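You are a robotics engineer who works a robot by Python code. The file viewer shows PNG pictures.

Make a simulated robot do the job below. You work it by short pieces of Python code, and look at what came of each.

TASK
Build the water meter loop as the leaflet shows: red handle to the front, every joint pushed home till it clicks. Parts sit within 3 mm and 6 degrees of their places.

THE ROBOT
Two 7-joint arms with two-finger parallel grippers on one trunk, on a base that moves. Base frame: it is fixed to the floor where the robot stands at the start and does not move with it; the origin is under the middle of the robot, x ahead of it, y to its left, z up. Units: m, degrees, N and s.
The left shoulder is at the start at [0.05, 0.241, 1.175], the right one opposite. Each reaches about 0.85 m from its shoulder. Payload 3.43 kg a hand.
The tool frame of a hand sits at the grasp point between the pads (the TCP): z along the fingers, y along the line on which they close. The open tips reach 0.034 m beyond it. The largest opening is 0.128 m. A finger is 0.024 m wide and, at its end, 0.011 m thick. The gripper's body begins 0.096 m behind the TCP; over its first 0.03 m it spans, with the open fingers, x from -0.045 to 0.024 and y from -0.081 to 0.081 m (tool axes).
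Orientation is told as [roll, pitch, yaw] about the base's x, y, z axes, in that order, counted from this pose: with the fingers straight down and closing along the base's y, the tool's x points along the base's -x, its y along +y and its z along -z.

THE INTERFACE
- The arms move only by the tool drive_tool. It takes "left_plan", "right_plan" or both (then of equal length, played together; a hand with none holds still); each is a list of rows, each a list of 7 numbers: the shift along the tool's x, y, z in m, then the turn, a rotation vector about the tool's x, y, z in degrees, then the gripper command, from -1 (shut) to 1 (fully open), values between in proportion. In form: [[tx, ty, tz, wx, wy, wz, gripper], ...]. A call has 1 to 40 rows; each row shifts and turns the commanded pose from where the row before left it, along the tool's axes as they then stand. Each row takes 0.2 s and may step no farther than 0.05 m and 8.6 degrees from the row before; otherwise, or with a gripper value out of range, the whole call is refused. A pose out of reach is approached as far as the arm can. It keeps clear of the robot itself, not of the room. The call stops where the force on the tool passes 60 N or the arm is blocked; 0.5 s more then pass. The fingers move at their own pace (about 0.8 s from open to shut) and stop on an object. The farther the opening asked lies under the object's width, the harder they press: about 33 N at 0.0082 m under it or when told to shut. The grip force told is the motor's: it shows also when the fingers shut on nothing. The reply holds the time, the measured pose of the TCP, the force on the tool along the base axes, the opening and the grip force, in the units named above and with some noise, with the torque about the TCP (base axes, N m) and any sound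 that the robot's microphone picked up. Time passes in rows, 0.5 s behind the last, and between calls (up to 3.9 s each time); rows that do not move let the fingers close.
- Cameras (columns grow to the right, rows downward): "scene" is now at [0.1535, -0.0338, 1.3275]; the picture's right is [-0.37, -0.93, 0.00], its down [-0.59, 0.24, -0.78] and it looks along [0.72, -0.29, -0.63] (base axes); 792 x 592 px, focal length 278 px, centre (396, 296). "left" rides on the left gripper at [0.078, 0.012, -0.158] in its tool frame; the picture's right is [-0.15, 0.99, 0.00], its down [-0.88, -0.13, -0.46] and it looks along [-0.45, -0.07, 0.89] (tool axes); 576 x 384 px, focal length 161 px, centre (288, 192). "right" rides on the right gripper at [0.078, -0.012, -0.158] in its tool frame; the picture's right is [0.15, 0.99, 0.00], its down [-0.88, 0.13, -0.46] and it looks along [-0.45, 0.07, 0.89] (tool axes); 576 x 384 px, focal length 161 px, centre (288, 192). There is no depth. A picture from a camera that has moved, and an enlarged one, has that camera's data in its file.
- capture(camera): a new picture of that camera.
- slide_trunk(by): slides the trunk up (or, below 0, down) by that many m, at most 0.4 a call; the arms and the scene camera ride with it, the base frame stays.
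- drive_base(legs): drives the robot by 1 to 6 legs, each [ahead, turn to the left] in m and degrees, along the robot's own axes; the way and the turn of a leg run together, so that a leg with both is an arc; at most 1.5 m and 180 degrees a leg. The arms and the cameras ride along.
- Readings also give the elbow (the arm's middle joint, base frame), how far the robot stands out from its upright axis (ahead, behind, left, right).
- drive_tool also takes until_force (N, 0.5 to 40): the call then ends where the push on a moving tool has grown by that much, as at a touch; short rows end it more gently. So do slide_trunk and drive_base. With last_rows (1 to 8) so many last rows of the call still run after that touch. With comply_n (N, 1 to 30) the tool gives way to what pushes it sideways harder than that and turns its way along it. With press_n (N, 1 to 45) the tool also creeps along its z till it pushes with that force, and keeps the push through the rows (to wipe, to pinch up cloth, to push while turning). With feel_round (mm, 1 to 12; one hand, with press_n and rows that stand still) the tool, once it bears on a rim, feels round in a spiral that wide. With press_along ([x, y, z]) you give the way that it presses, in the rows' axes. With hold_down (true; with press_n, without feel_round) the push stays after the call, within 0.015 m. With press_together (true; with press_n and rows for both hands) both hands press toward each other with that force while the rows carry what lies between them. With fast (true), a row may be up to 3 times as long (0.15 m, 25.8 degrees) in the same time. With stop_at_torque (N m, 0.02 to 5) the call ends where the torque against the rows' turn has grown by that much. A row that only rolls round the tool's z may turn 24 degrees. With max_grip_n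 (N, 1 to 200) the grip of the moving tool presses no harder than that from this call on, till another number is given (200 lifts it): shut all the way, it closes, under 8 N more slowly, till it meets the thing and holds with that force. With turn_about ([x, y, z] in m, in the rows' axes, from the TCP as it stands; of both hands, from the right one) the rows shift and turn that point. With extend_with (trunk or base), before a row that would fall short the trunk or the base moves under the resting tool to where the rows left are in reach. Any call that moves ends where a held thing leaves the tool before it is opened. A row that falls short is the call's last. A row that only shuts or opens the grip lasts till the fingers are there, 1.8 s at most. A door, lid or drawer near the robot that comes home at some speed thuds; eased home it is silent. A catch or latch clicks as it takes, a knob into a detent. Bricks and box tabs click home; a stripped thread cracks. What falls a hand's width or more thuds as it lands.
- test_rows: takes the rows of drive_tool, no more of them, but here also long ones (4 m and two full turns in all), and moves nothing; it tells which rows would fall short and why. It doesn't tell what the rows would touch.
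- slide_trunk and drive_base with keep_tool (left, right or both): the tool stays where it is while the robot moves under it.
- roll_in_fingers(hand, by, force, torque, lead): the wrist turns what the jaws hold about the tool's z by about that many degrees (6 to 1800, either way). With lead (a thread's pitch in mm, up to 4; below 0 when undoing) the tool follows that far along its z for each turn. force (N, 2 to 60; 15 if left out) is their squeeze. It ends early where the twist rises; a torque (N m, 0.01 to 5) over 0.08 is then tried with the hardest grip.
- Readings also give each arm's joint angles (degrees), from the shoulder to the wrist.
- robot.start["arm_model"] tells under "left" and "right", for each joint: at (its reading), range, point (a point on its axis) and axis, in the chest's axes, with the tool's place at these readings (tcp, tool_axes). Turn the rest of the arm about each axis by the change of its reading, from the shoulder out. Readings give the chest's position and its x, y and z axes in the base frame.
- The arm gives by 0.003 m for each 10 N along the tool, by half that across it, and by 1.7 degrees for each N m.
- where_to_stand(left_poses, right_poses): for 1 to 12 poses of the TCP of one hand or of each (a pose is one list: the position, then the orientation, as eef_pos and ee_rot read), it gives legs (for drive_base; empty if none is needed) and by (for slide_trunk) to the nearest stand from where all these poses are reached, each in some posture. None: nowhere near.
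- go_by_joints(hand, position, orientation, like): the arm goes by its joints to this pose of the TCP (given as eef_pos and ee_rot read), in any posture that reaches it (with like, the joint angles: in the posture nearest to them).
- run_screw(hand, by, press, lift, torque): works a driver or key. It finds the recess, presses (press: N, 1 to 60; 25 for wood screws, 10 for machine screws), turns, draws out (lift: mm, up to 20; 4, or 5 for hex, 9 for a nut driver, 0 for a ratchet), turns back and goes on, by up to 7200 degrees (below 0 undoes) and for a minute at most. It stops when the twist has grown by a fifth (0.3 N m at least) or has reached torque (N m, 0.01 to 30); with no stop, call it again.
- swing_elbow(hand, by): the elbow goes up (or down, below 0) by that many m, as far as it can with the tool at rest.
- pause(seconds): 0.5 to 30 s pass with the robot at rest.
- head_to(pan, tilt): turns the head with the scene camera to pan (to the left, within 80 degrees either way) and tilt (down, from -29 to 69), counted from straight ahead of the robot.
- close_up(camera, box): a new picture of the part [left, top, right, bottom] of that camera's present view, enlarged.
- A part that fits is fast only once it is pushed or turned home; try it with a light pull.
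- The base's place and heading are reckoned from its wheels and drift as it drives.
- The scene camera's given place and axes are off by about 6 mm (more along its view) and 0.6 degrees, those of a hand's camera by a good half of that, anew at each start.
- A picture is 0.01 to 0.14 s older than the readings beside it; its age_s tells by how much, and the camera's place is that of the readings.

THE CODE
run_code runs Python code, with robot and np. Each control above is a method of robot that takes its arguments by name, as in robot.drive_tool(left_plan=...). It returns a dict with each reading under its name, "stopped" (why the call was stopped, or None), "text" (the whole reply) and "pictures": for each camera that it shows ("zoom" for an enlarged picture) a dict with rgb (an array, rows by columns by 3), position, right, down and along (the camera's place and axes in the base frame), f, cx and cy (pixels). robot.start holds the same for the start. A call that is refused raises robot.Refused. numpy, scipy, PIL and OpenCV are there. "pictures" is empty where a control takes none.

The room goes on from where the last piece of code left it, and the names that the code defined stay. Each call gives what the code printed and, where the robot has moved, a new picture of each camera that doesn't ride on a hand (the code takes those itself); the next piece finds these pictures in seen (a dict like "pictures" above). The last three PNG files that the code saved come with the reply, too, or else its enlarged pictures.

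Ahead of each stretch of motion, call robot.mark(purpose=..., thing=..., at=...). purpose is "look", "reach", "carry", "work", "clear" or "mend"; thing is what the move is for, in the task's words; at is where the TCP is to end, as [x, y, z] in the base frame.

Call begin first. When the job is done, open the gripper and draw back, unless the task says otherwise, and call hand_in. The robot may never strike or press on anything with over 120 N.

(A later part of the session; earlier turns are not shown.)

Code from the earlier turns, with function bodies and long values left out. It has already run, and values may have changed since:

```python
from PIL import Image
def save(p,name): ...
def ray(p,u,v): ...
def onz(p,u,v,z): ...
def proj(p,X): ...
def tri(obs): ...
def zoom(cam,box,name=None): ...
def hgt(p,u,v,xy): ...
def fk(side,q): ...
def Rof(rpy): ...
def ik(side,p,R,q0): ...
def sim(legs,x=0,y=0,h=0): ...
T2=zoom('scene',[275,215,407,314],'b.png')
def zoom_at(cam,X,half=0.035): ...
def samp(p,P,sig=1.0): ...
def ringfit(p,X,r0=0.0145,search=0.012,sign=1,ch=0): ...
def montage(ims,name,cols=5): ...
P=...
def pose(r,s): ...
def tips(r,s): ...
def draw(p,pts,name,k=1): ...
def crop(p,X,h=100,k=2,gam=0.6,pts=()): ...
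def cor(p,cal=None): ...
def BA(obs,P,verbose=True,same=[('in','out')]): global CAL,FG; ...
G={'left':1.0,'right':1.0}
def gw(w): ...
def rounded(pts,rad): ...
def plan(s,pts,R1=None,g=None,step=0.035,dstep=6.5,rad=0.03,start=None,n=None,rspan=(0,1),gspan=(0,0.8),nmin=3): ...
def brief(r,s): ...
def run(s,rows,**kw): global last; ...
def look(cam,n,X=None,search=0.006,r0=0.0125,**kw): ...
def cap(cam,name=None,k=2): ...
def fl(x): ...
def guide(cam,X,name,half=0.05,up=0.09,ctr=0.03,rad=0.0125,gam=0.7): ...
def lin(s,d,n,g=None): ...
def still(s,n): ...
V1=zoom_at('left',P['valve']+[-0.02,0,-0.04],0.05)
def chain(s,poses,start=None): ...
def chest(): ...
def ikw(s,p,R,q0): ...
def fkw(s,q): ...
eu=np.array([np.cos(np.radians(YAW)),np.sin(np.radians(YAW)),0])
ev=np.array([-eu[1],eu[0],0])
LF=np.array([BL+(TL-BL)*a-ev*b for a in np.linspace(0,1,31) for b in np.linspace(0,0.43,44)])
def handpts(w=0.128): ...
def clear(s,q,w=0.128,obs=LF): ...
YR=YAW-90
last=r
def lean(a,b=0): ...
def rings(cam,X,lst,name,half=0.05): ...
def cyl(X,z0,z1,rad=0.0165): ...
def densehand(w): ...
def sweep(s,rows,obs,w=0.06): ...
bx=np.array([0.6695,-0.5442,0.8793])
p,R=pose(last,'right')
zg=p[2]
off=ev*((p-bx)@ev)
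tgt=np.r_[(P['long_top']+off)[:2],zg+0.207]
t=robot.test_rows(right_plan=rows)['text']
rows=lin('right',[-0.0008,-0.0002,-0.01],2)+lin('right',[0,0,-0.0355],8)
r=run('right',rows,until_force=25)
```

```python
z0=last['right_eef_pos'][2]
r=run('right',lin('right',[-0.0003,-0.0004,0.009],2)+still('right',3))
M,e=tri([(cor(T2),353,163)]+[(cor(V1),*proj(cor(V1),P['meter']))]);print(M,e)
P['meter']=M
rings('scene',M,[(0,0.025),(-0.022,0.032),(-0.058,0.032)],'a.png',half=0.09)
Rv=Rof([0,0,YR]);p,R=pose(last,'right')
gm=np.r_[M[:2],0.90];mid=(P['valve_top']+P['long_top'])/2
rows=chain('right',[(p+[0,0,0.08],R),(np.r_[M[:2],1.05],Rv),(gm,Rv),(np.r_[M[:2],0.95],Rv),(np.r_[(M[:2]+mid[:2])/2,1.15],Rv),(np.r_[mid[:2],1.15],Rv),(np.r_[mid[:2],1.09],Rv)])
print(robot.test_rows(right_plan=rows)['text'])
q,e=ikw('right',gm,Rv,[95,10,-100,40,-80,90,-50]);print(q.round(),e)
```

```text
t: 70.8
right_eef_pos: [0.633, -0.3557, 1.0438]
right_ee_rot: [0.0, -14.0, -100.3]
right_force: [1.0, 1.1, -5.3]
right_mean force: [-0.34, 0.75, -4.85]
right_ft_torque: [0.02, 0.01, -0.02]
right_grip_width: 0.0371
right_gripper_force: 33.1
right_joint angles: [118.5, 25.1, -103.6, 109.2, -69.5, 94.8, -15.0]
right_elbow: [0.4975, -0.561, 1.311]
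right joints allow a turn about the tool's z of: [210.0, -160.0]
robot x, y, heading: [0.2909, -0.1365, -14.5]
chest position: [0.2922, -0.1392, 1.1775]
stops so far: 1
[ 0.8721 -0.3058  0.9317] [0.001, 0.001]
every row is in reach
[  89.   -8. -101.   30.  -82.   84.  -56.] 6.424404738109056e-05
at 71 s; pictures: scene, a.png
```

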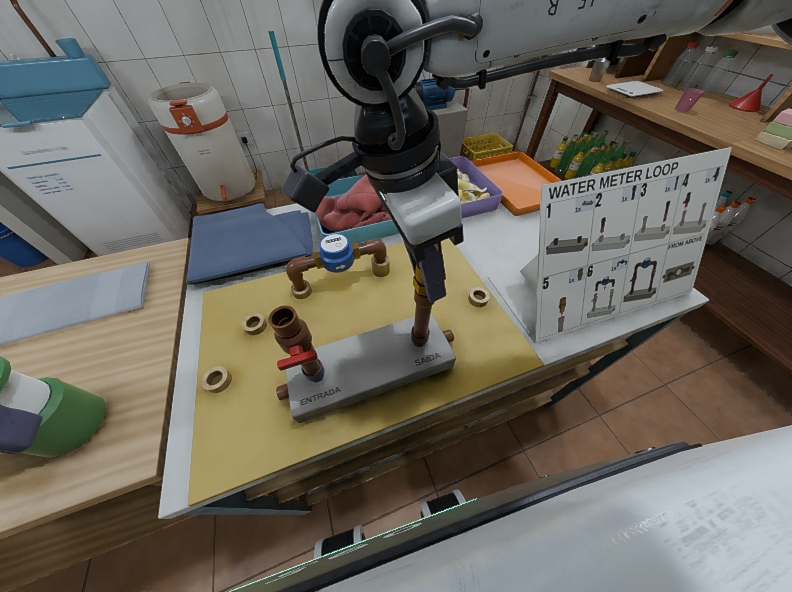

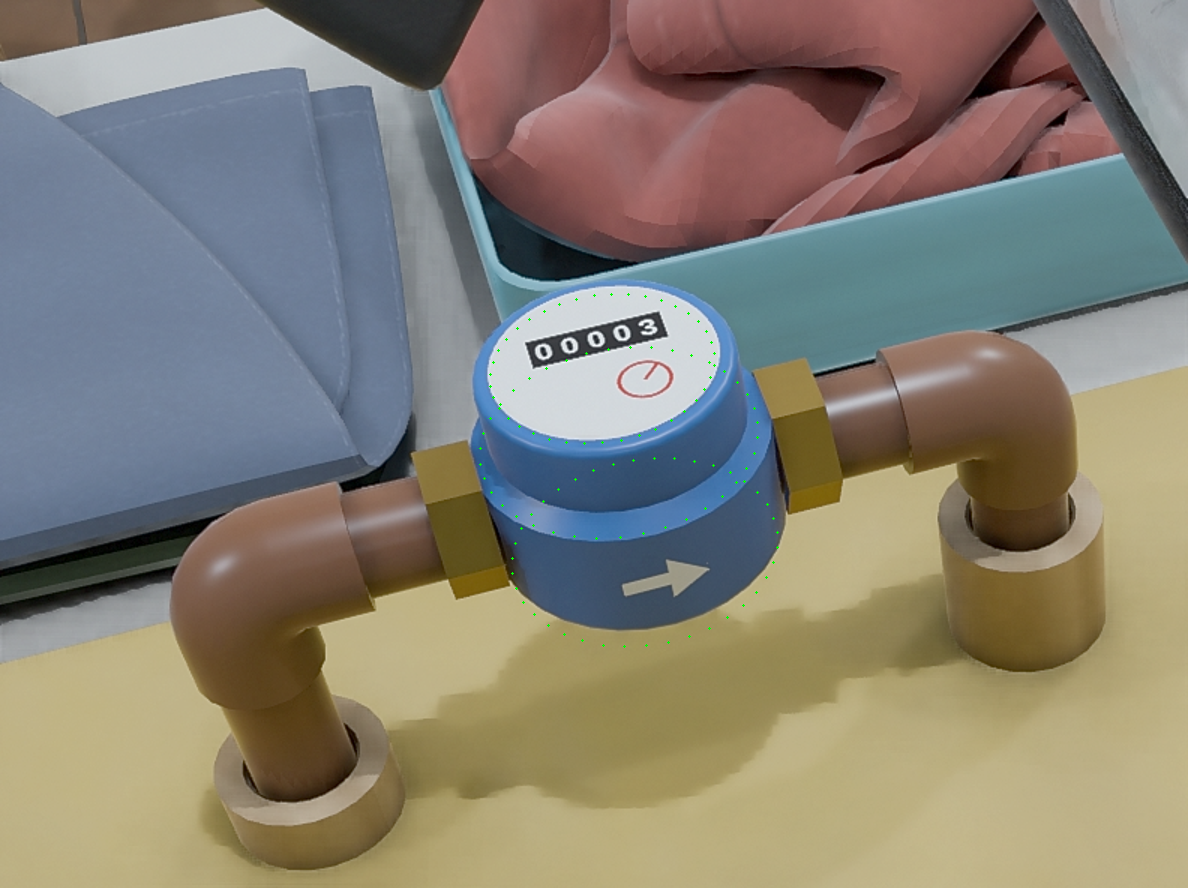

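```python
p,R=pose(last,'right')
robot.mark(purpose='clear',thing='brass piece',at=fl(p-R[:,2]*0.07))
r=run('right',[[0,0,0,0,0,0,gw(0.065)]])
pre=np.r_[M[:2],0.995]
robot.mark(purpose='reach',thing='water meter',at=fl(np.r_[M[:2],0.908]))
rows=plan('right',[p-R[:,2]*0.085,np.r_[M[:2],1.08],pre],Rv,gw(0.092),rad=0.03,step=0.032,rspan=(0.2,0.8),gspan=(0.2,0.7))
t=robot.test_rows(right_plan=rows)['text'];print(t)
if 'every row' in t:
    r=run('right',rows)
    Rr=cap('right','a.png');L0=cap('left','b.png')
    MZ=zoom_at('right',M-[0,0,0.05],0.13);Image.fromarray(MZ['rgb']).resize((1152,768),Image.BICUBIC).save('c.png')
```

```text
t: 72.5
right_eef_pos: [0.6331, -0.3557, 1.044]
right_ee_rot: [0.0, -14.0, -100.4]
right_force: [0.8, 0.2, 0.0]
right_mean force: [0.06, 0.39, -1.12]
right_ft_torque: [0.02, -0.03, 0.01]
right_grip_width: 0.0652
right_gripper_force: 0.0
right_joint angles: [118.5, 25.1, -103.6, 109.1, -69.5, 94.8, -15.0]
right_elbow: [0.4975, -0.561, 1.311]
right joints allow a turn about the tool's z of: [210.0, -160.0]
robot x, y, heading: [0.2909, -0.1365, -14.5]
chest position: [0.2919, -0.1391, 1.1776]
stops so far: 1
every row is in reach
t: 75.9
right_eef_pos: [0.8738, -0.3076, 0.9962]
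right_ee_rot: [-0.2, -0.1, -100.9]
right_force: [0.4, -0.2, 0.0]
right_ft_torque: [-0.01, -0.02, 0.05]
right_grip_width: 0.0911
right_gripper_force: 0.0
right_joint angles: [98.5, -9.1, -101.8, 27.0, -74.5, 91.8, -58.5]
right_elbow: [0.5873, -0.3958, 1.2184]
right joints allow a turn about the tool's z of: [230.0, -110.0]
robot x, y, heading: [0.2909, -0.1365, -14.5]
chest position: [0.2911, -0.1401, 1.1776]
stops so far: 1
at 76 s; pictures: scene, a.png, b.png, c.png
```

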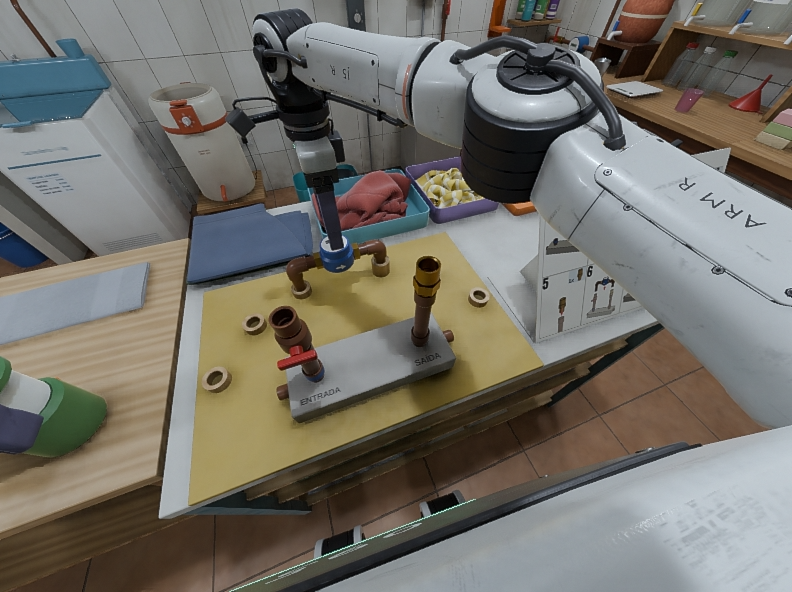

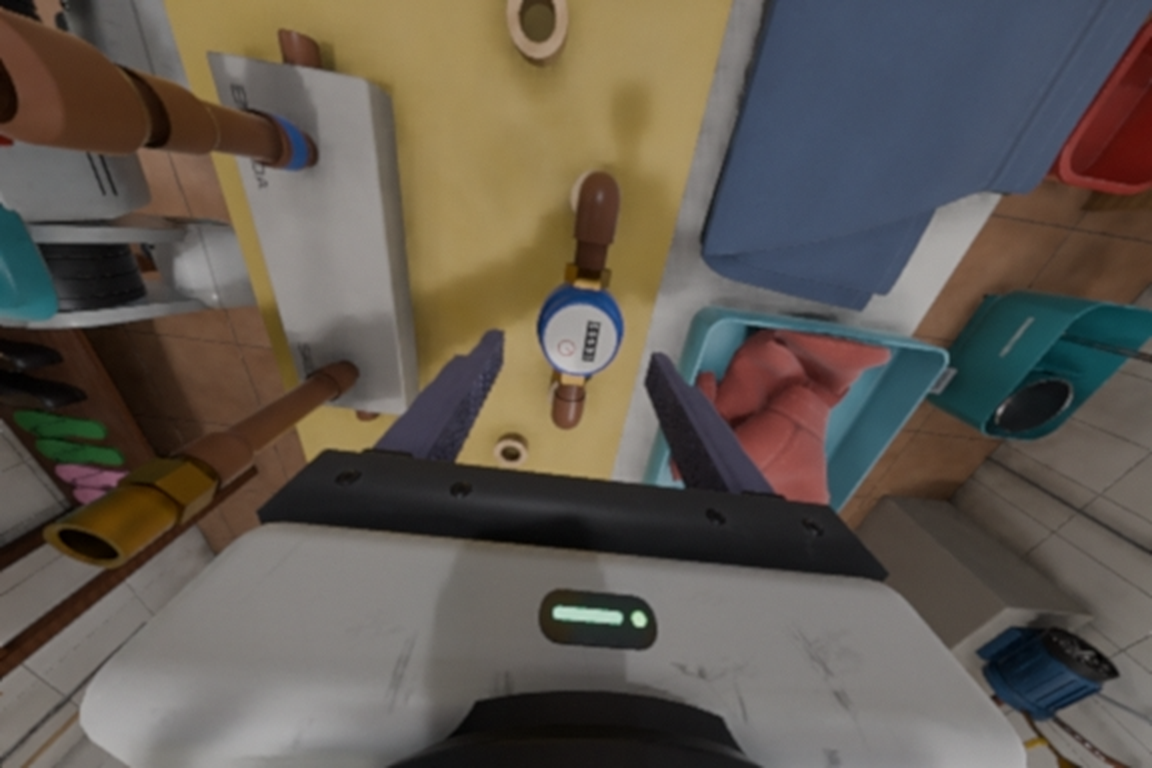

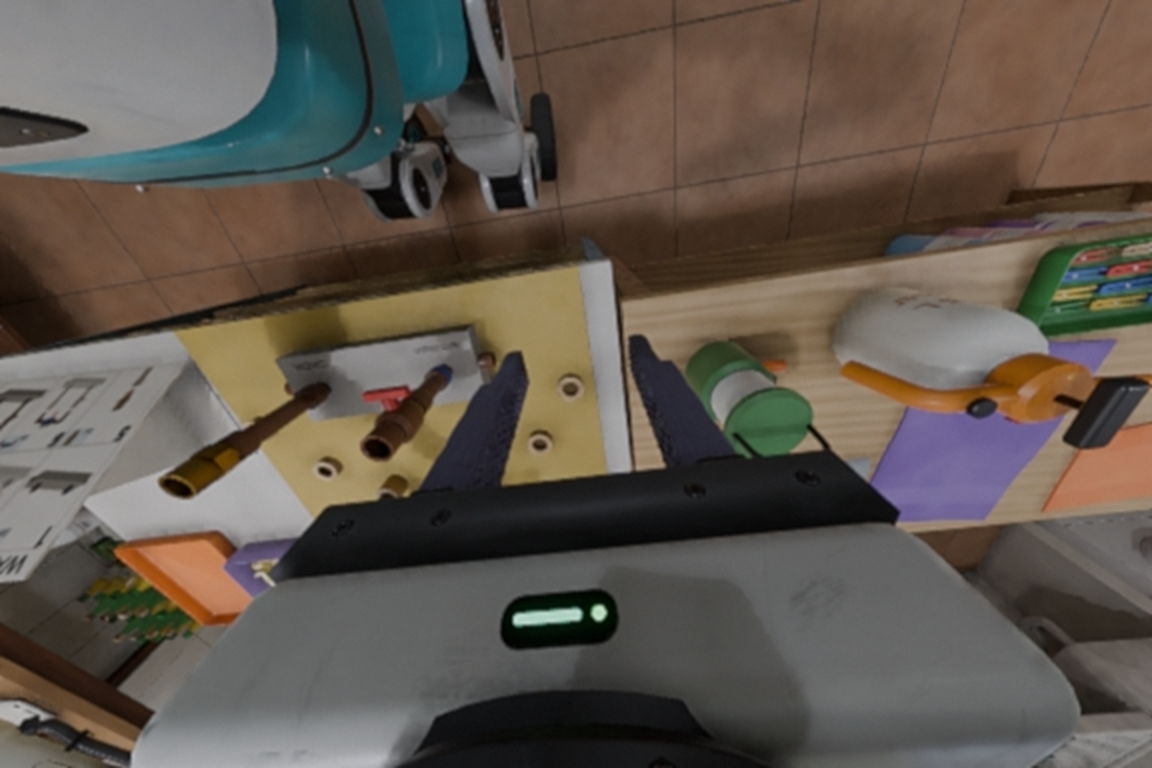

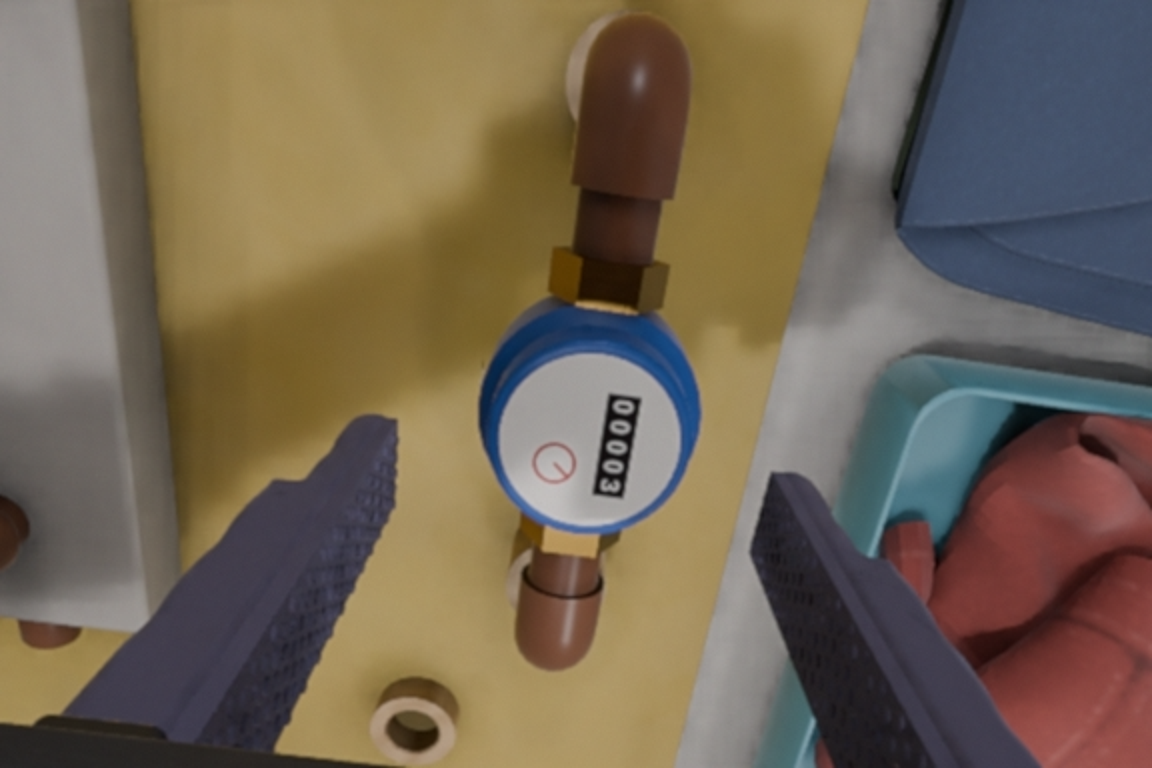

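```python
f1=look('right','meter',M,r0=0.025,sign=-1,search=0.008)
f2=ringfit(cor(T2),M,r0=0.025,sign=-1,search=0.008)
M,e=tri([(cor(f1['p']),*f1['uv']),(cor(T2),*f2['uv'])]);print(M,e,f1['r'],f2['r'])
M=onz(cor(f1['p']),*f1['uv'],M[2]);print(M)
q=cor(MZ);zp=M[2]-0.04
A=onz(q,(572+675)/4,(183+198)/4,zp);B=onz(q,(517+601)/4,(610+618)/4,zp);d=A-B;print('meter yaw',np.degrees(np.arctan2(-d[0],d[1])),A,B,(A-M)@eu,(B-M)@eu)
P['brass_top']=np.r_[P['long_top'][:2],1.051]
new=[f1,look('scene','brass_top',r0=0.0115),look('left','brass_top',r0=0.0115),look('right','brass_top',r0=0.0115),look('scene','valve_top',r0=0.012)]
print(tri([(cor(f['p']),*f['uv']) for f in new[1:4]]))
montage([f['vis'] for f in new],'a.png')
S=seen['scene'];S['cam']='scene';E=np.array(last['right_elbow']);v=E[:2]-cor(S)['position'][:2];v/=np.linalg.norm(v)
print('elbow housing bottom',hgt(cor(S),500,201,E[:2]-0.04*v))
```

```text
right meter [ 0.8761 -0.3067  0.9317] 0.02614 0.0
[ 0.8761 -0.3075  0.9297] [0.0, 0.0] 0.026135155507584693 0.02606282730785917
[ 0.8761 -0.3074  0.9297]
meter yaw -10.660315151278665 [ 0.8889 -0.243   0.8897] [ 0.8614 -0.3891  0.8897] 0.0006063605619954894 0.0007093364060402683
scene brass_top [ 0.6335 -0.3592  1.051 ] 0.01268 0.05
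left brass_top [ 0.6326 -0.3552  1.051 ] 0.0119 0.23
right brass_top [ 0.6278 -0.3606  1.051 ] 0.01224 0.28
scene valve_top [ 0.6674 -0.1714  1.031 ] 0.01271 0.05
(array([ 0.6327, -0.3579,  1.0517]), [0.0007, 0.0019, 0.0013])
elbow housing bottom [ 0.5627 -0.3643  1.1828]
at 76 s; pictures: a.png
```

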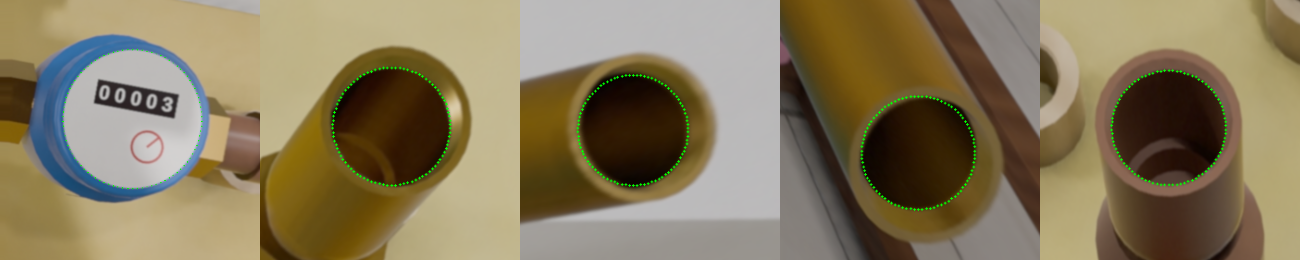

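```python
gm=np.r_[M[:2]+eu[:2]*0.0003,0.903];mid=(np.array([0.6674,-0.1716,0])+[0.6329,-0.3586,0])/2
rows=plan('right',[gm],Rv,gw(0.088),step=0.02)
t=robot.test_rows(right_plan=rows)['text'];print(t)
if 'every row' in t:
    r=run('right',rows+[[0,0,0,0,0,0,-1]])
    Rr=cap('right','a.png');save(zoom_at('scene',gm,0.09),'b.png')
```

```text
every row is in reach
t: 78.7
right_eef_pos: [0.8745, -0.3074, 0.904]
right_ee_rot: [0.0, 0.1, -100.7]
right_force: [0.1, 0.2, 0.2]
right_ft_torque: [0.01, 0.03, -0.05]
right_grip_width: 0.0695
right_gripper_force: 33.1
right_joint angles: [89.7, -8.7, -104.1, 28.0, -77.6, 82.9, -57.9]
right_elbow: [0.5893, -0.4021, 1.1724]
right joints allow a turn about the tool's z of: [230.0, -110.0]
robot x, y, heading: [0.2909, -0.1365, -14.5]
chest position: [0.2911, -0.1401, 1.1776]
stops so far: 1
at 79 s; pictures: scene, a.png, b.png
```

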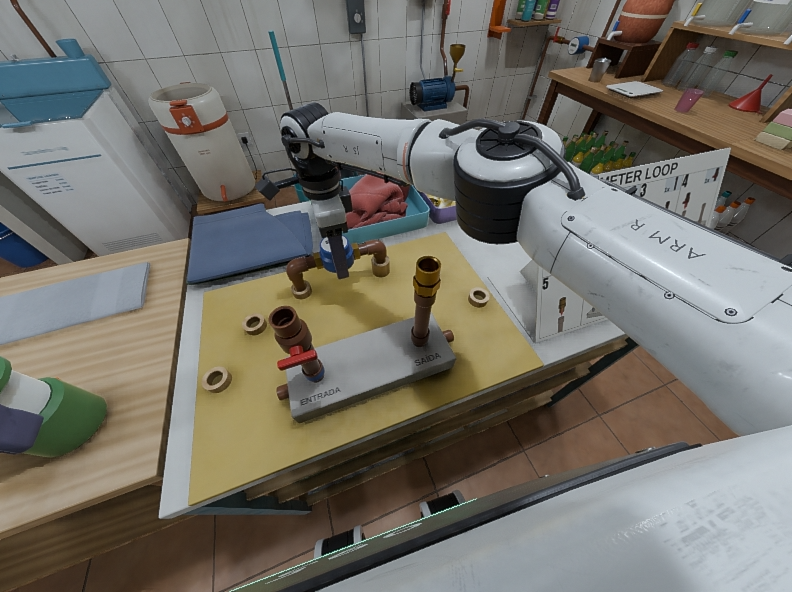

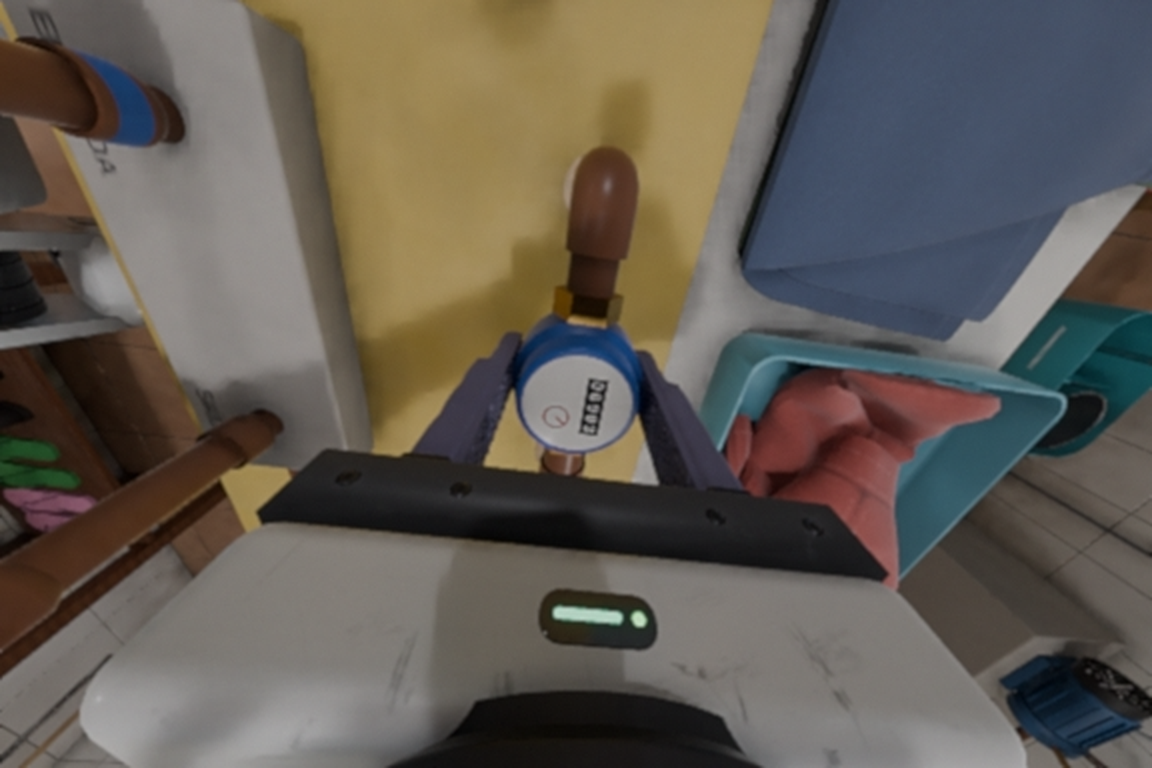

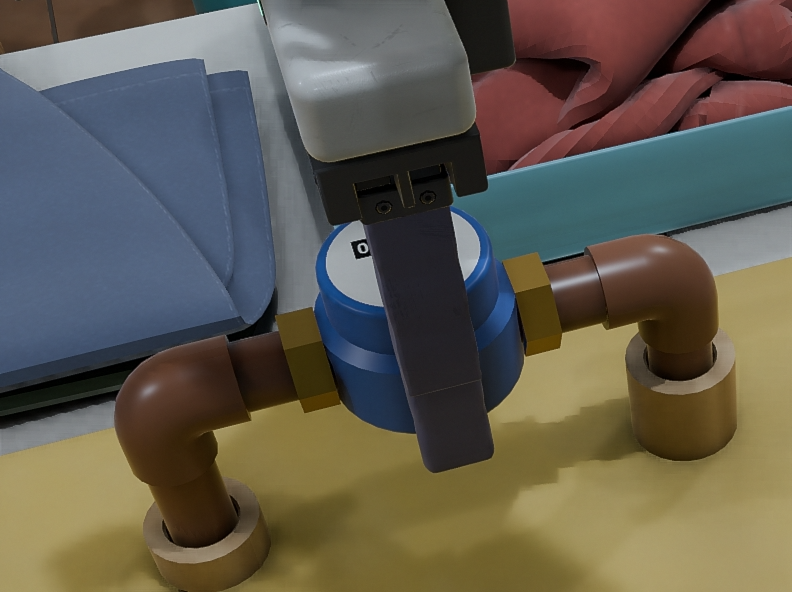

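```python
p,R=pose(last,'right');zg=p[2];off=ev*((p-M)@ev);print(off)
tgt=np.r_[(mid+off)[:2],zg+0.238]
rows=plan('right',[np.r_[p[:2],zg+0.06],np.r_[(p-eu*0.08)[:2],zg+0.258],np.r_[tgt[:2],zg+0.258],tgt],Rv,step=0.025,rad=0.06)
t=robot.test_rows(right_plan=rows)['text'];print(len(rows),t)
if 'every row' in t:
    robot.mark(purpose='carry',thing='water meter',at=fl(np.r_[tgt[:2],zg+0.2016]))
    r=run('right',rows)
    P['valve_top'][:2]=[0.6674,-0.1715];P['brass_top'][:2]=[0.6331,-0.3589]
    Z=[guide(c,P[n],f'{c}_{n}.png',ctr=0.02,up=0.06) for n in ['valve_top','brass_top'] for c in ['scene','left']]
    def pair(a,b,name):
        A=Image.open(a);B=Image.open(b);w=760
        I=Image.new('RGB',(2*w,A.height));I.paste(A.crop((A.width//2-w//2,0,A.width//2+w//2,A.height)),(0,0));I.paste(B.crop((B.width//2-w//2,0,B.width//2+w//2,B.height)),(w,0));I.save(name)
    pair('scene_valve_top.png','scene_brass_top.png','a.png');pair('left_valve_top.png','left_brass_top.png','b.png')
    Z.append(guide('right',P['valve_top'],'c.png',ctr=0.02,up=0.06))
```

```text
[-0.     -0.0003 -0.    ]
19 every row is in reach
t: 82.9
right_eef_pos: [0.6502, -0.2662, 1.1395]
right_ee_rot: [-0.1, 0.1, -100.7]
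right_force: [0.0, 0.0, -3.5]
right_ft_torque: [-0.01, 0.02, -0.01]
right_grip_width: 0.0695
right_gripper_force: 33.0
right_joint angles: [122.4, 18.6, -91.2, 96.5, -58.5, 95.3, -14.9]
right_elbow: [0.5023, -0.5258, 1.3355]
right joints allow a turn about the tool's z of: [230.0, -160.0]
robot x, y, heading: [0.2909, -0.1365, -14.5]
chest position: [0.2919, -0.1394, 1.1774]
stops so far: 1
at 83 s; pictures: scene, a.png, b.png, c.png
```

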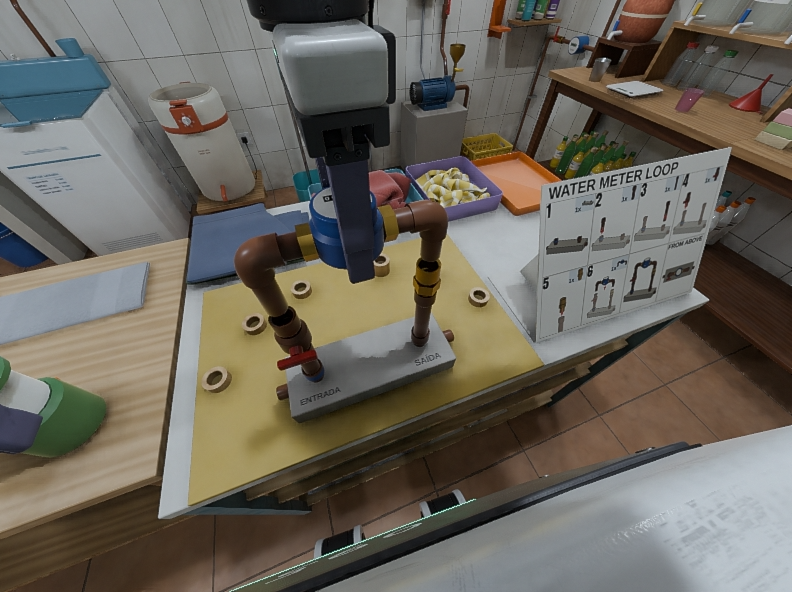

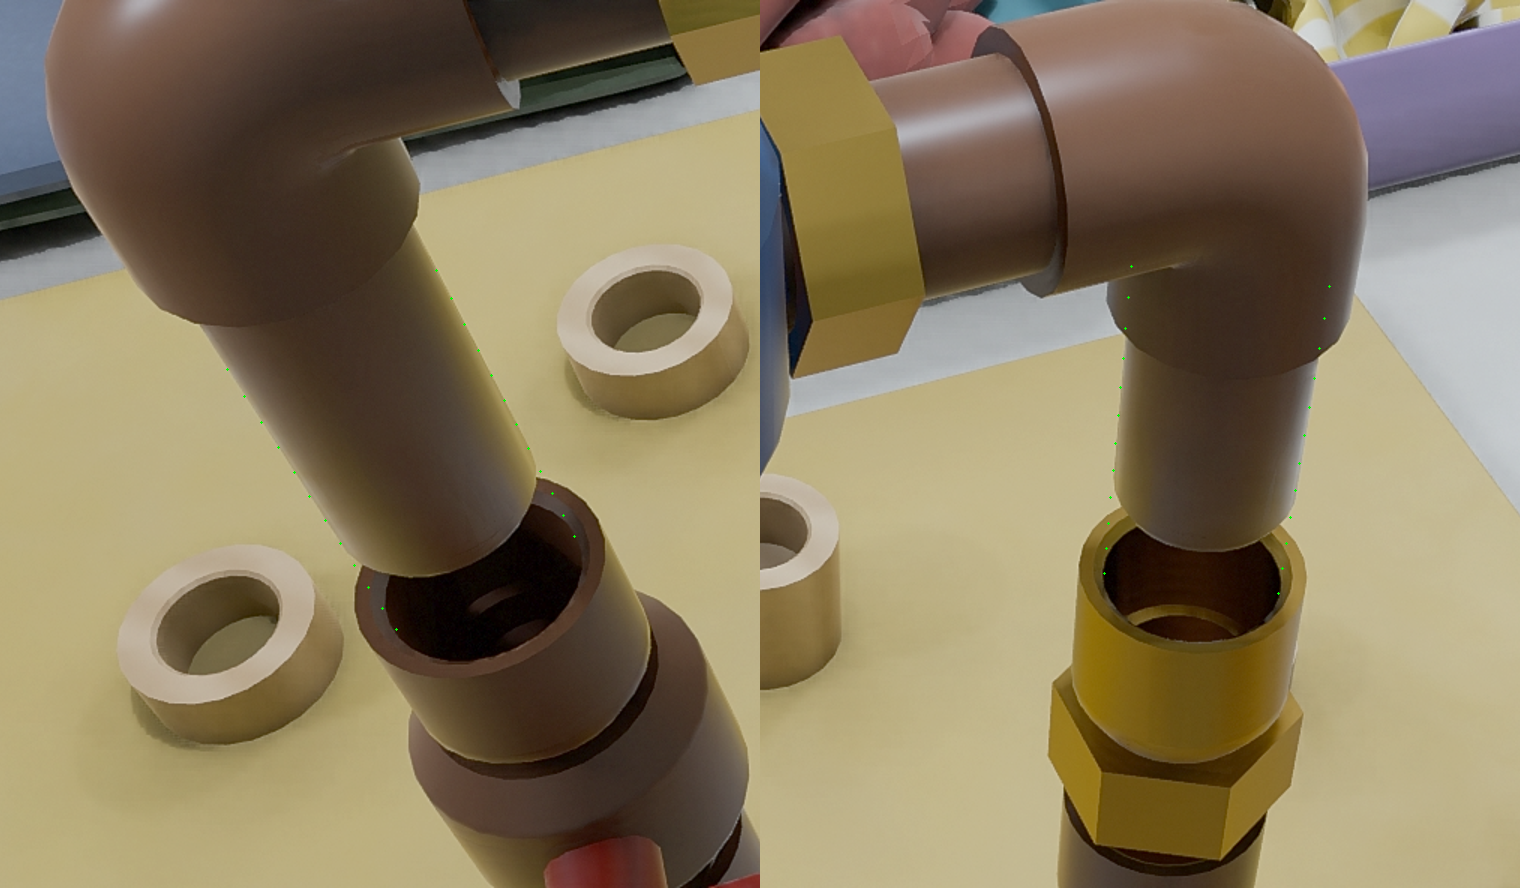

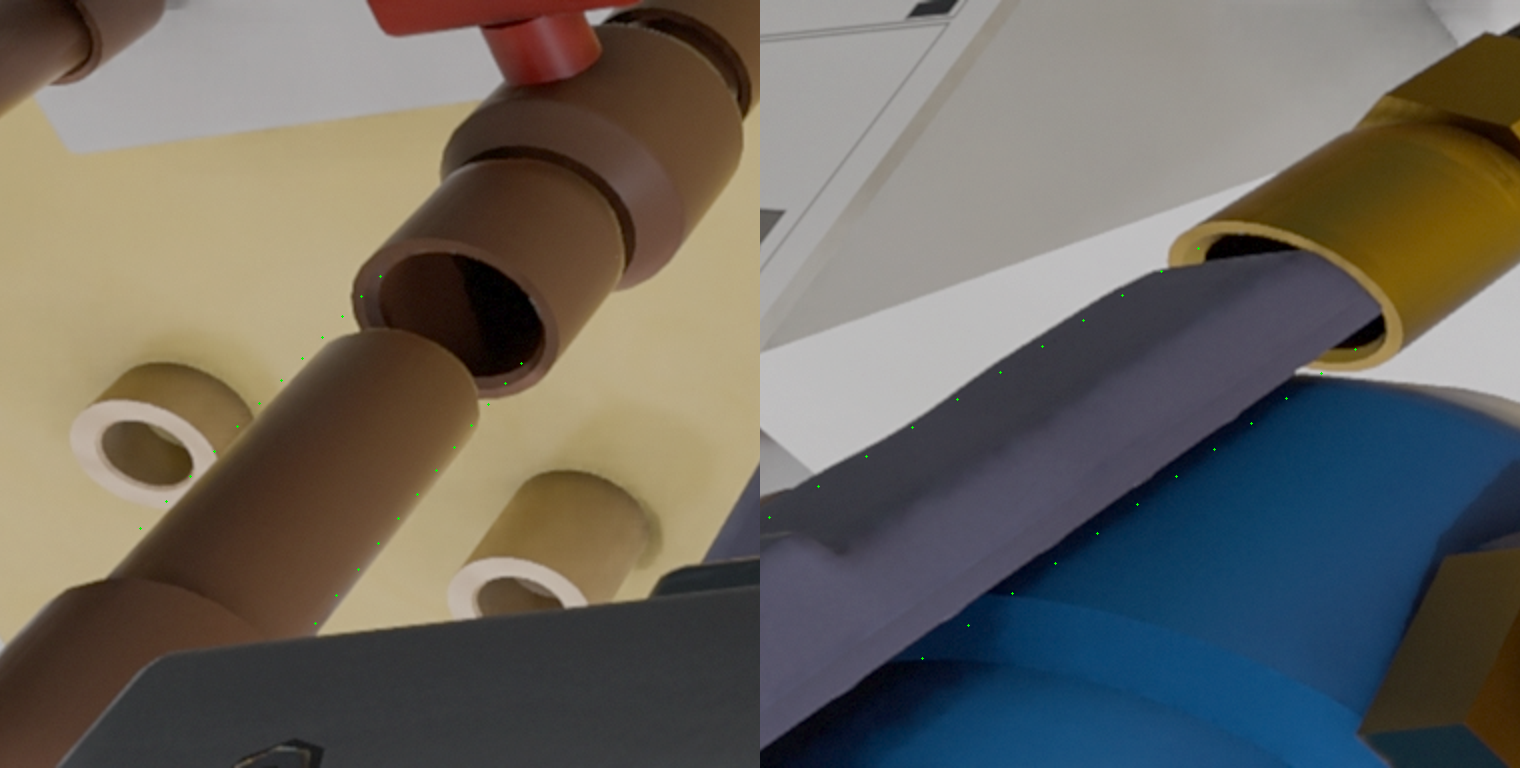

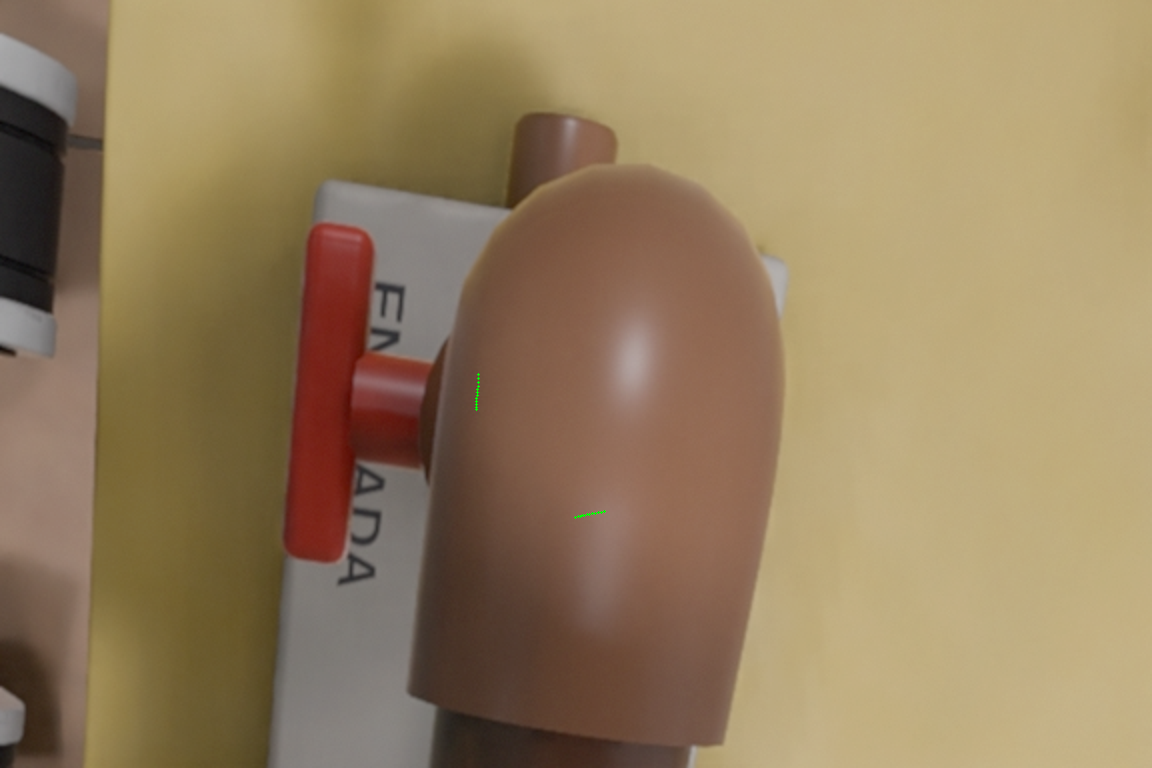

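```python
robot.mark(purpose='work',thing='water meter',at=fl(np.r_[tgt[:2],zg+0.2016]))
rows=lin('right',[-0.0003,0.0003,-0.008],2)+lin('right',[0,0,-0.035],8)
r=run('right',rows,until_force=38);print(r['right_eef_pos'][2]-zg)
Z=[guide(c,P[n],f'{c}_{n}.png',ctr=0.005,up=0.03) for n in ['valve_top','brass_top'] for c in ['scene']]
pair('scene_valve_top.png','scene_brass_top.png','a.png')
import os
for n in ['valve_top','brass_top']: os.remove(f'scene_{n}.png')
```

```text
t: 85.2
right_eef_pos: [0.6498, -0.2641, 1.1043]
right_ee_rot: [0.4, -0.1, -100.7]
right_force: [-1.4, -3.1, 11.6]
right_ft_torque: [0.11, 0.14, 0.0]
right_grip_width: 0.0695
right_gripper_force: 32.6
right_joint angles: [119.3, 18.9, -93.1, 100.1, -62.0, 91.6, -13.1]
right_elbow: [0.513, -0.5331, 1.3231]
right joints allow a turn about the tool's z of: [230.0, -160.0]
robot x, y, heading: [0.2908, -0.1365, -14.5]
chest position: [0.2928, -0.1391, 1.1769]
heard: snap
stops so far: 1
0.20030000000000003
at 85 s; pictures: scene, a.png
```

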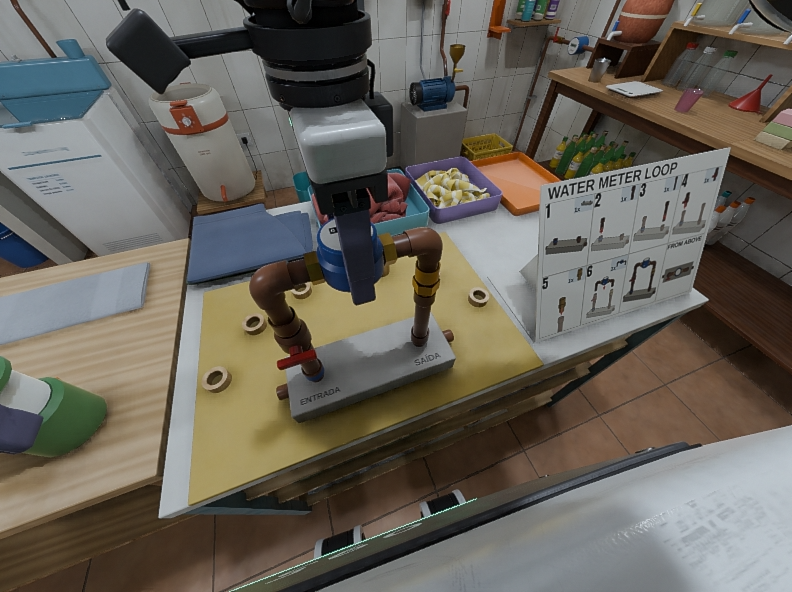

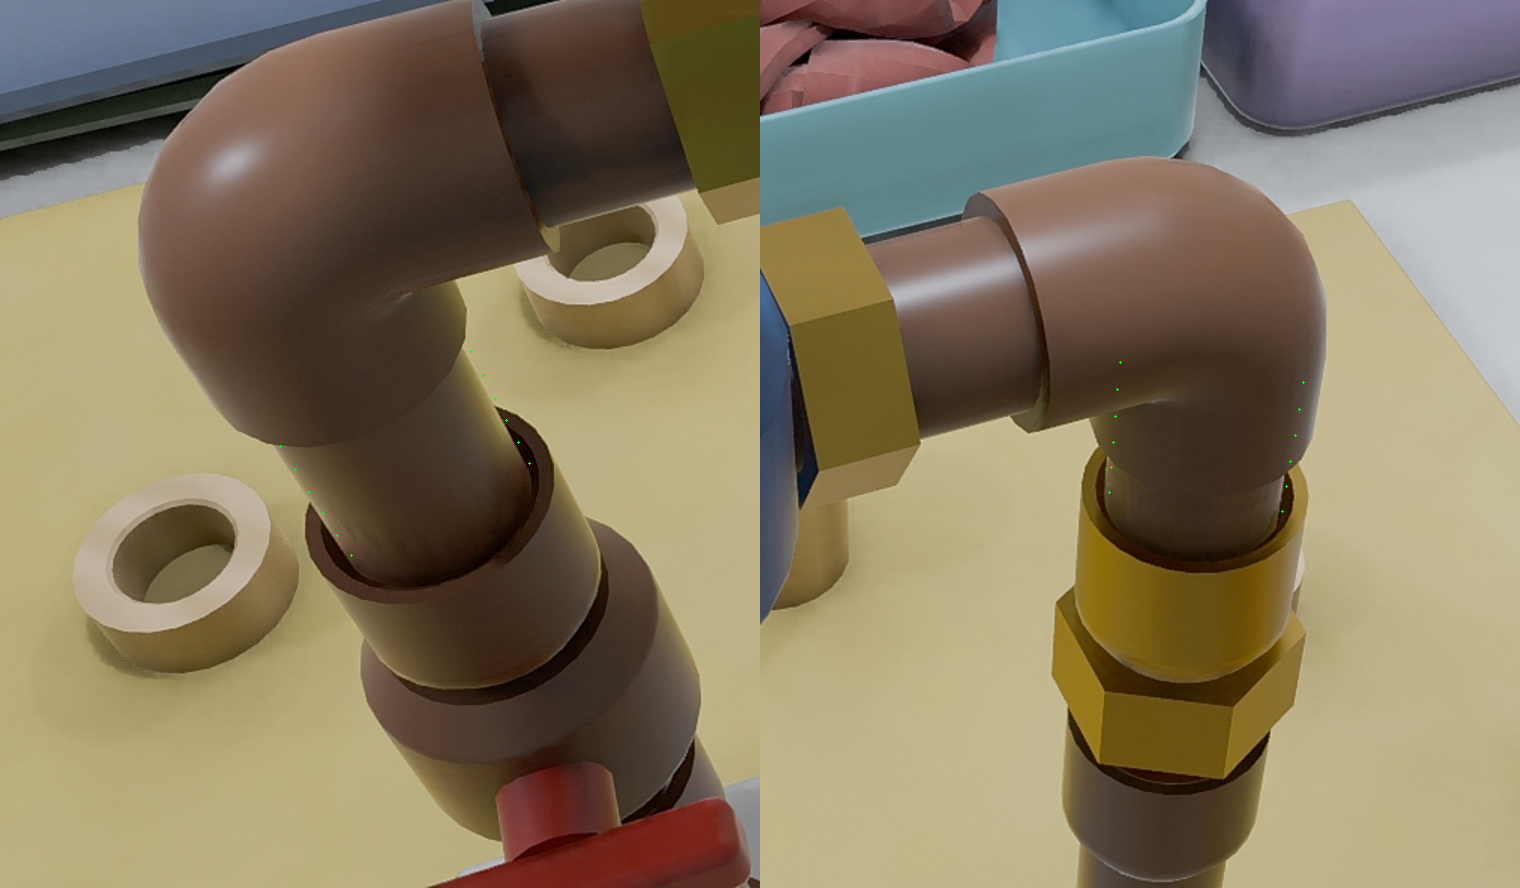

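```python
def ringz(z,X,uv,rad):
    q=cor(z);o,d=ray(q,*uv);a=d[:2]@d[:2];b=(o[:2]-X[:2])@d[:2];c=(o[:2]-X[:2])@(o[:2]-X[:2])-rad**2
    return round(float((o+d*(-b-np.sqrt(b*b-a*c))/a)[2]),4)
un=lambda x,y,i:((x-760*i+214)/1.5,y/1.5)
print('left collar',[ringz(Z[0],P['valve_top'],un(*a,0),0.0155) for a in[(325,444),(378,426),(420,397)]],'rim',ringz(Z[0],P['valve_top'],un(450,595,0),0.0162))
print('right collar',[ringz(Z[1],P['brass_top'],un(*a,1),0.0155) for a in[(1200,493),(1235,493),(1160,484)]],'rim',ringz(Z[1],P['brass_top'],un(1195,572,1),0.0162))
ims=[]
for z,n in zip(Z,['valve_top','brass_top']):
    pts=[np.r_[P[n][:2]+0.0155*np.array([np.cos(t),np.sin(t)]),1.0675] for t in np.linspace(0,6.28,40)]
    ims.append(crop(cor(z),np.r_[P[n][:2],1.06],h=125,k=3,gam=0.5,pts=pts)[0])
montage(ims,'a.png')
```

```text
left collar [1.0671, 1.0678, 1.0685] rim 1.0328
right collar [1.0678, 1.0677, 1.0678] rim 1.053
at 85 s; pictures: a.png
```

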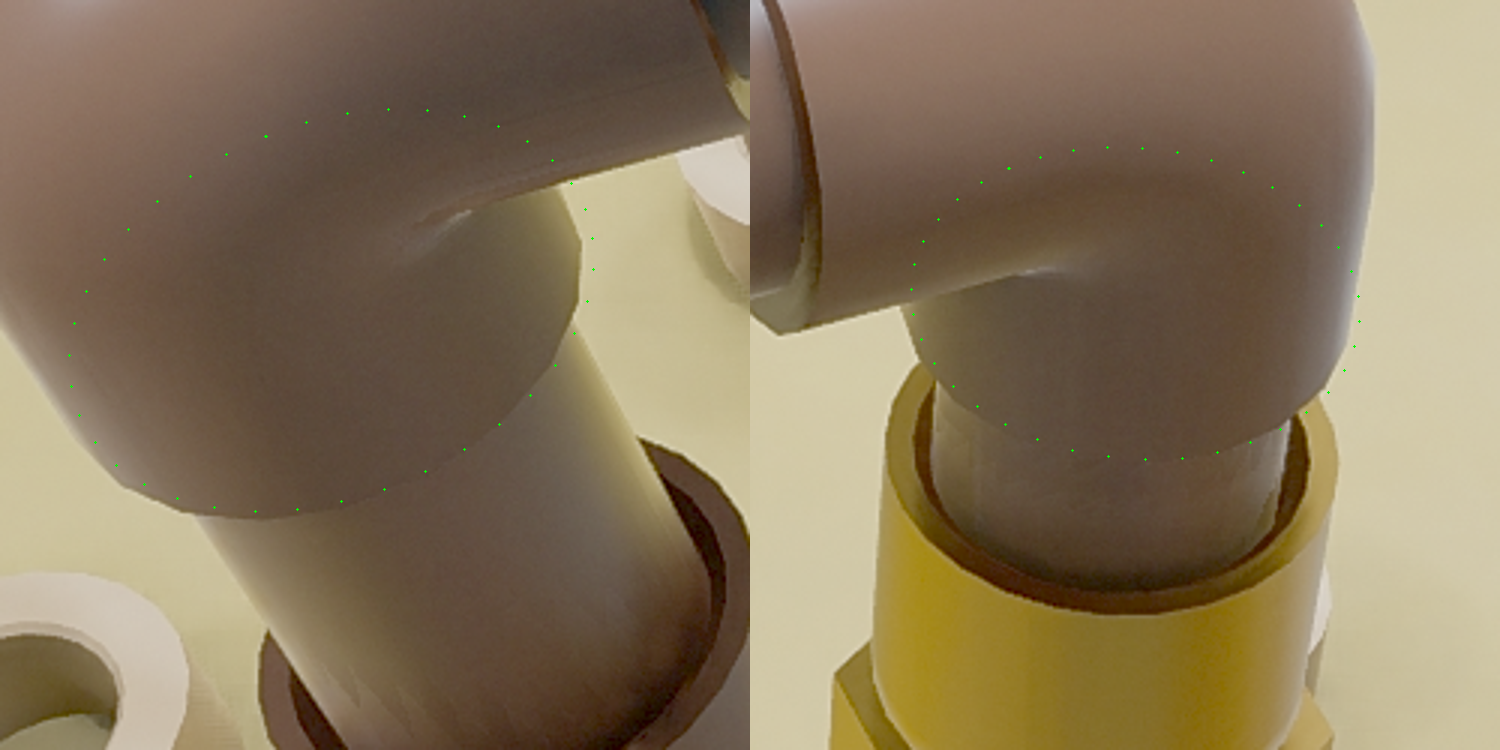

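```python
r=run('right',lin('right',[-0.0002,-0.0006,-0.005],2)+still('right',2));z0=r['right_eef_pos'][2]
up=float(np.clip((r['right_force'][2]+8)*0.00037,0.008,0.014))
r=run('right',lin('right',[0,0,up],3)+still('right',3))
```

```text
t: 86.1
right_eef_pos: [0.6498, -0.2652, 1.1045]
right_ee_rot: [0.3, 0.1, -100.8]
right_force: [-1.0, -2.8, 23.0]
right_mean force: [-1.29, -2.87, 22.44]
right_ft_torque: [-0.18, 0.21, 0.02]
right_grip_width: 0.0695
right_gripper_force: 32.8
right_joint angles: [120.0, 19.1, -94.0, 100.3, -61.4, 90.9, -13.5]
right_elbow: [0.5097, -0.5327, 1.3274]
right joints allow a turn about the tool's z of: [230.0, -160.0]
robot x, y, heading: [0.2909, -0.1365, -14.5]
chest position: [0.2908, -0.1386, 1.1764]
stops so far: 1
t: 87.4
right_eef_pos: [0.6506, -0.2651, 1.1043]
right_ee_rot: [0.2, 0.1, -100.8]
right_force: [-2.1, -2.5, -0.1]
right_mean force: [-1.63, -1.99, -0.18]
right_ft_torque: [0.03, 0.01, -0.02]
right_grip_width: 0.0695
right_gripper_force: 32.8
right_joint angles: [120.0, 19.1, -93.9, 100.2, -61.2, 91.1, -13.5]
right_elbow: [0.5097, -0.5327, 1.3274]
right joints allow a turn about the tool's z of: [230.0, -160.0]
robot x, y, heading: [0.2909, -0.1365, -14.5]
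chest position: [0.2922, -0.1399, 1.1759]
stops so far: 1
at 87 s; pictures: scene
```

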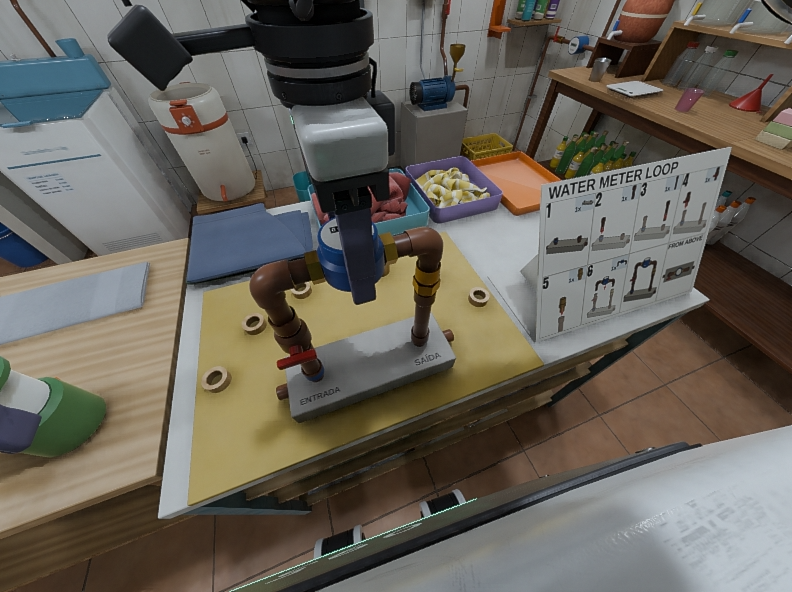

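```python
r=run('right',lin('right',[-0.0002,-0.0002,0.0032],1)+still('right',3))
if r['right_mean force'][2]<-5.5 and r['right_eef_pos'][2]-z0<0.001:
    p,R=pose(last,'right');park=np.array([0.55,-0.49,1.19])
    g0=G['right'];G['right']=gw(0.1)
    rows=still('right',1)+plan('right',[np.r_[p[:2],1.20],park],Rv,rad=0.022,step=0.03)
    t=robot.test_rows(right_plan=rows)['text'];print(t)
    c=sweep('right',rows,[LF,cyl(mid,1.07,1.132,0.035),cyl(P['brass_top'],1.0,1.11)],0.1);print(c.round(3))
    if 'every row' in t:
        robot.mark(purpose='clear',thing='water meter',at=fl(park))
        r=run('right',rows)
        save(zoom('scene',[225,205,485,430]),'a.png');L0=cap('left','b.png');Rr=cap('right','c.png')
    else: G['right']=g0
```

```text
t: 88.3
right_eef_pos: [0.6507, -0.2656, 1.1047]
right_ee_rot: [0.2, 0.3, -100.7]
right_force: [-1.0, -1.3, -8.6]
right_mean force: [-0.73, -0.78, -7.75]
right_ft_torque: [0.1, 0.06, 0.02]
right_grip_width: 0.0695
right_gripper_force: 33.3
right_joint angles: [120.0, 19.3, -93.7, 100.2, -61.1, 91.0, -13.6]
right_elbow: [0.5081, -0.5355, 1.3237]
right joints allow a turn about the tool's z of: [230.0, -160.0]
robot x, y, heading: [0.2909, -0.1365, -14.5]
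chest position: [0.2927, -0.1399, 1.1759]
stops so far: 1
every row is in reach
[[ 0.651 -0.266  1.105  0.324  0.033  0.089]
 [ 0.651 -0.266  1.114  0.327  0.033  0.09 ]
 [ 0.651 -0.266  1.132  0.328  0.033  0.09 ]
 [ 0.651 -0.266  1.16   0.333  0.033  0.091]
 [ 0.65  -0.267  1.188  0.338  0.039  0.099]
 [ 0.641 -0.288  1.199  0.321  0.045  0.088]
 [ 0.629 -0.313  1.198  0.296  0.047  0.072]
 [ 0.618 -0.338  1.197  0.271  0.056  0.062]
 [ 0.607 -0.364  1.196  0.248  0.073  0.058]
 [ 0.595 -0.389  1.195  0.225  0.095  0.057]
 [ 0.584 -0.414  1.193  0.204  0.118  0.065]
 [ 0.573 -0.439  1.192  0.184  0.142  0.081]
 [ 0.561 -0.465  1.191  0.167  0.167  0.101]
 [ 0.554 -0.482  1.19   0.157  0.185  0.116]
 [ 0.55  -0.49   1.19   0.153  0.193  0.124]]
t: 92.5
right_eef_pos: [0.548, -0.4884, 1.1933]
right_ee_rot: [0.3, -0.2, -100.7]
right_force: [-0.5, -0.1, 0.5]
right_ft_torque: [0.04, 0.03, 0.0]
right_grip_width: 0.1005
right_gripper_force: 0.1
right_joint angles: [136.5, 58.4, -96.0, 110.2, -54.5, 112.2, -36.4]
right_elbow: [0.3355, -0.6617, 1.3055]
right joints allow a turn about the tool's z of: [220.0, -130.0]
robot x, y, heading: [0.2909, -0.1365, -14.5]
chest position: [0.2923, -0.1397, 1.1759]
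stops so far: 1
at 93 s; pictures: scene, a.png, b.png, c.png
```

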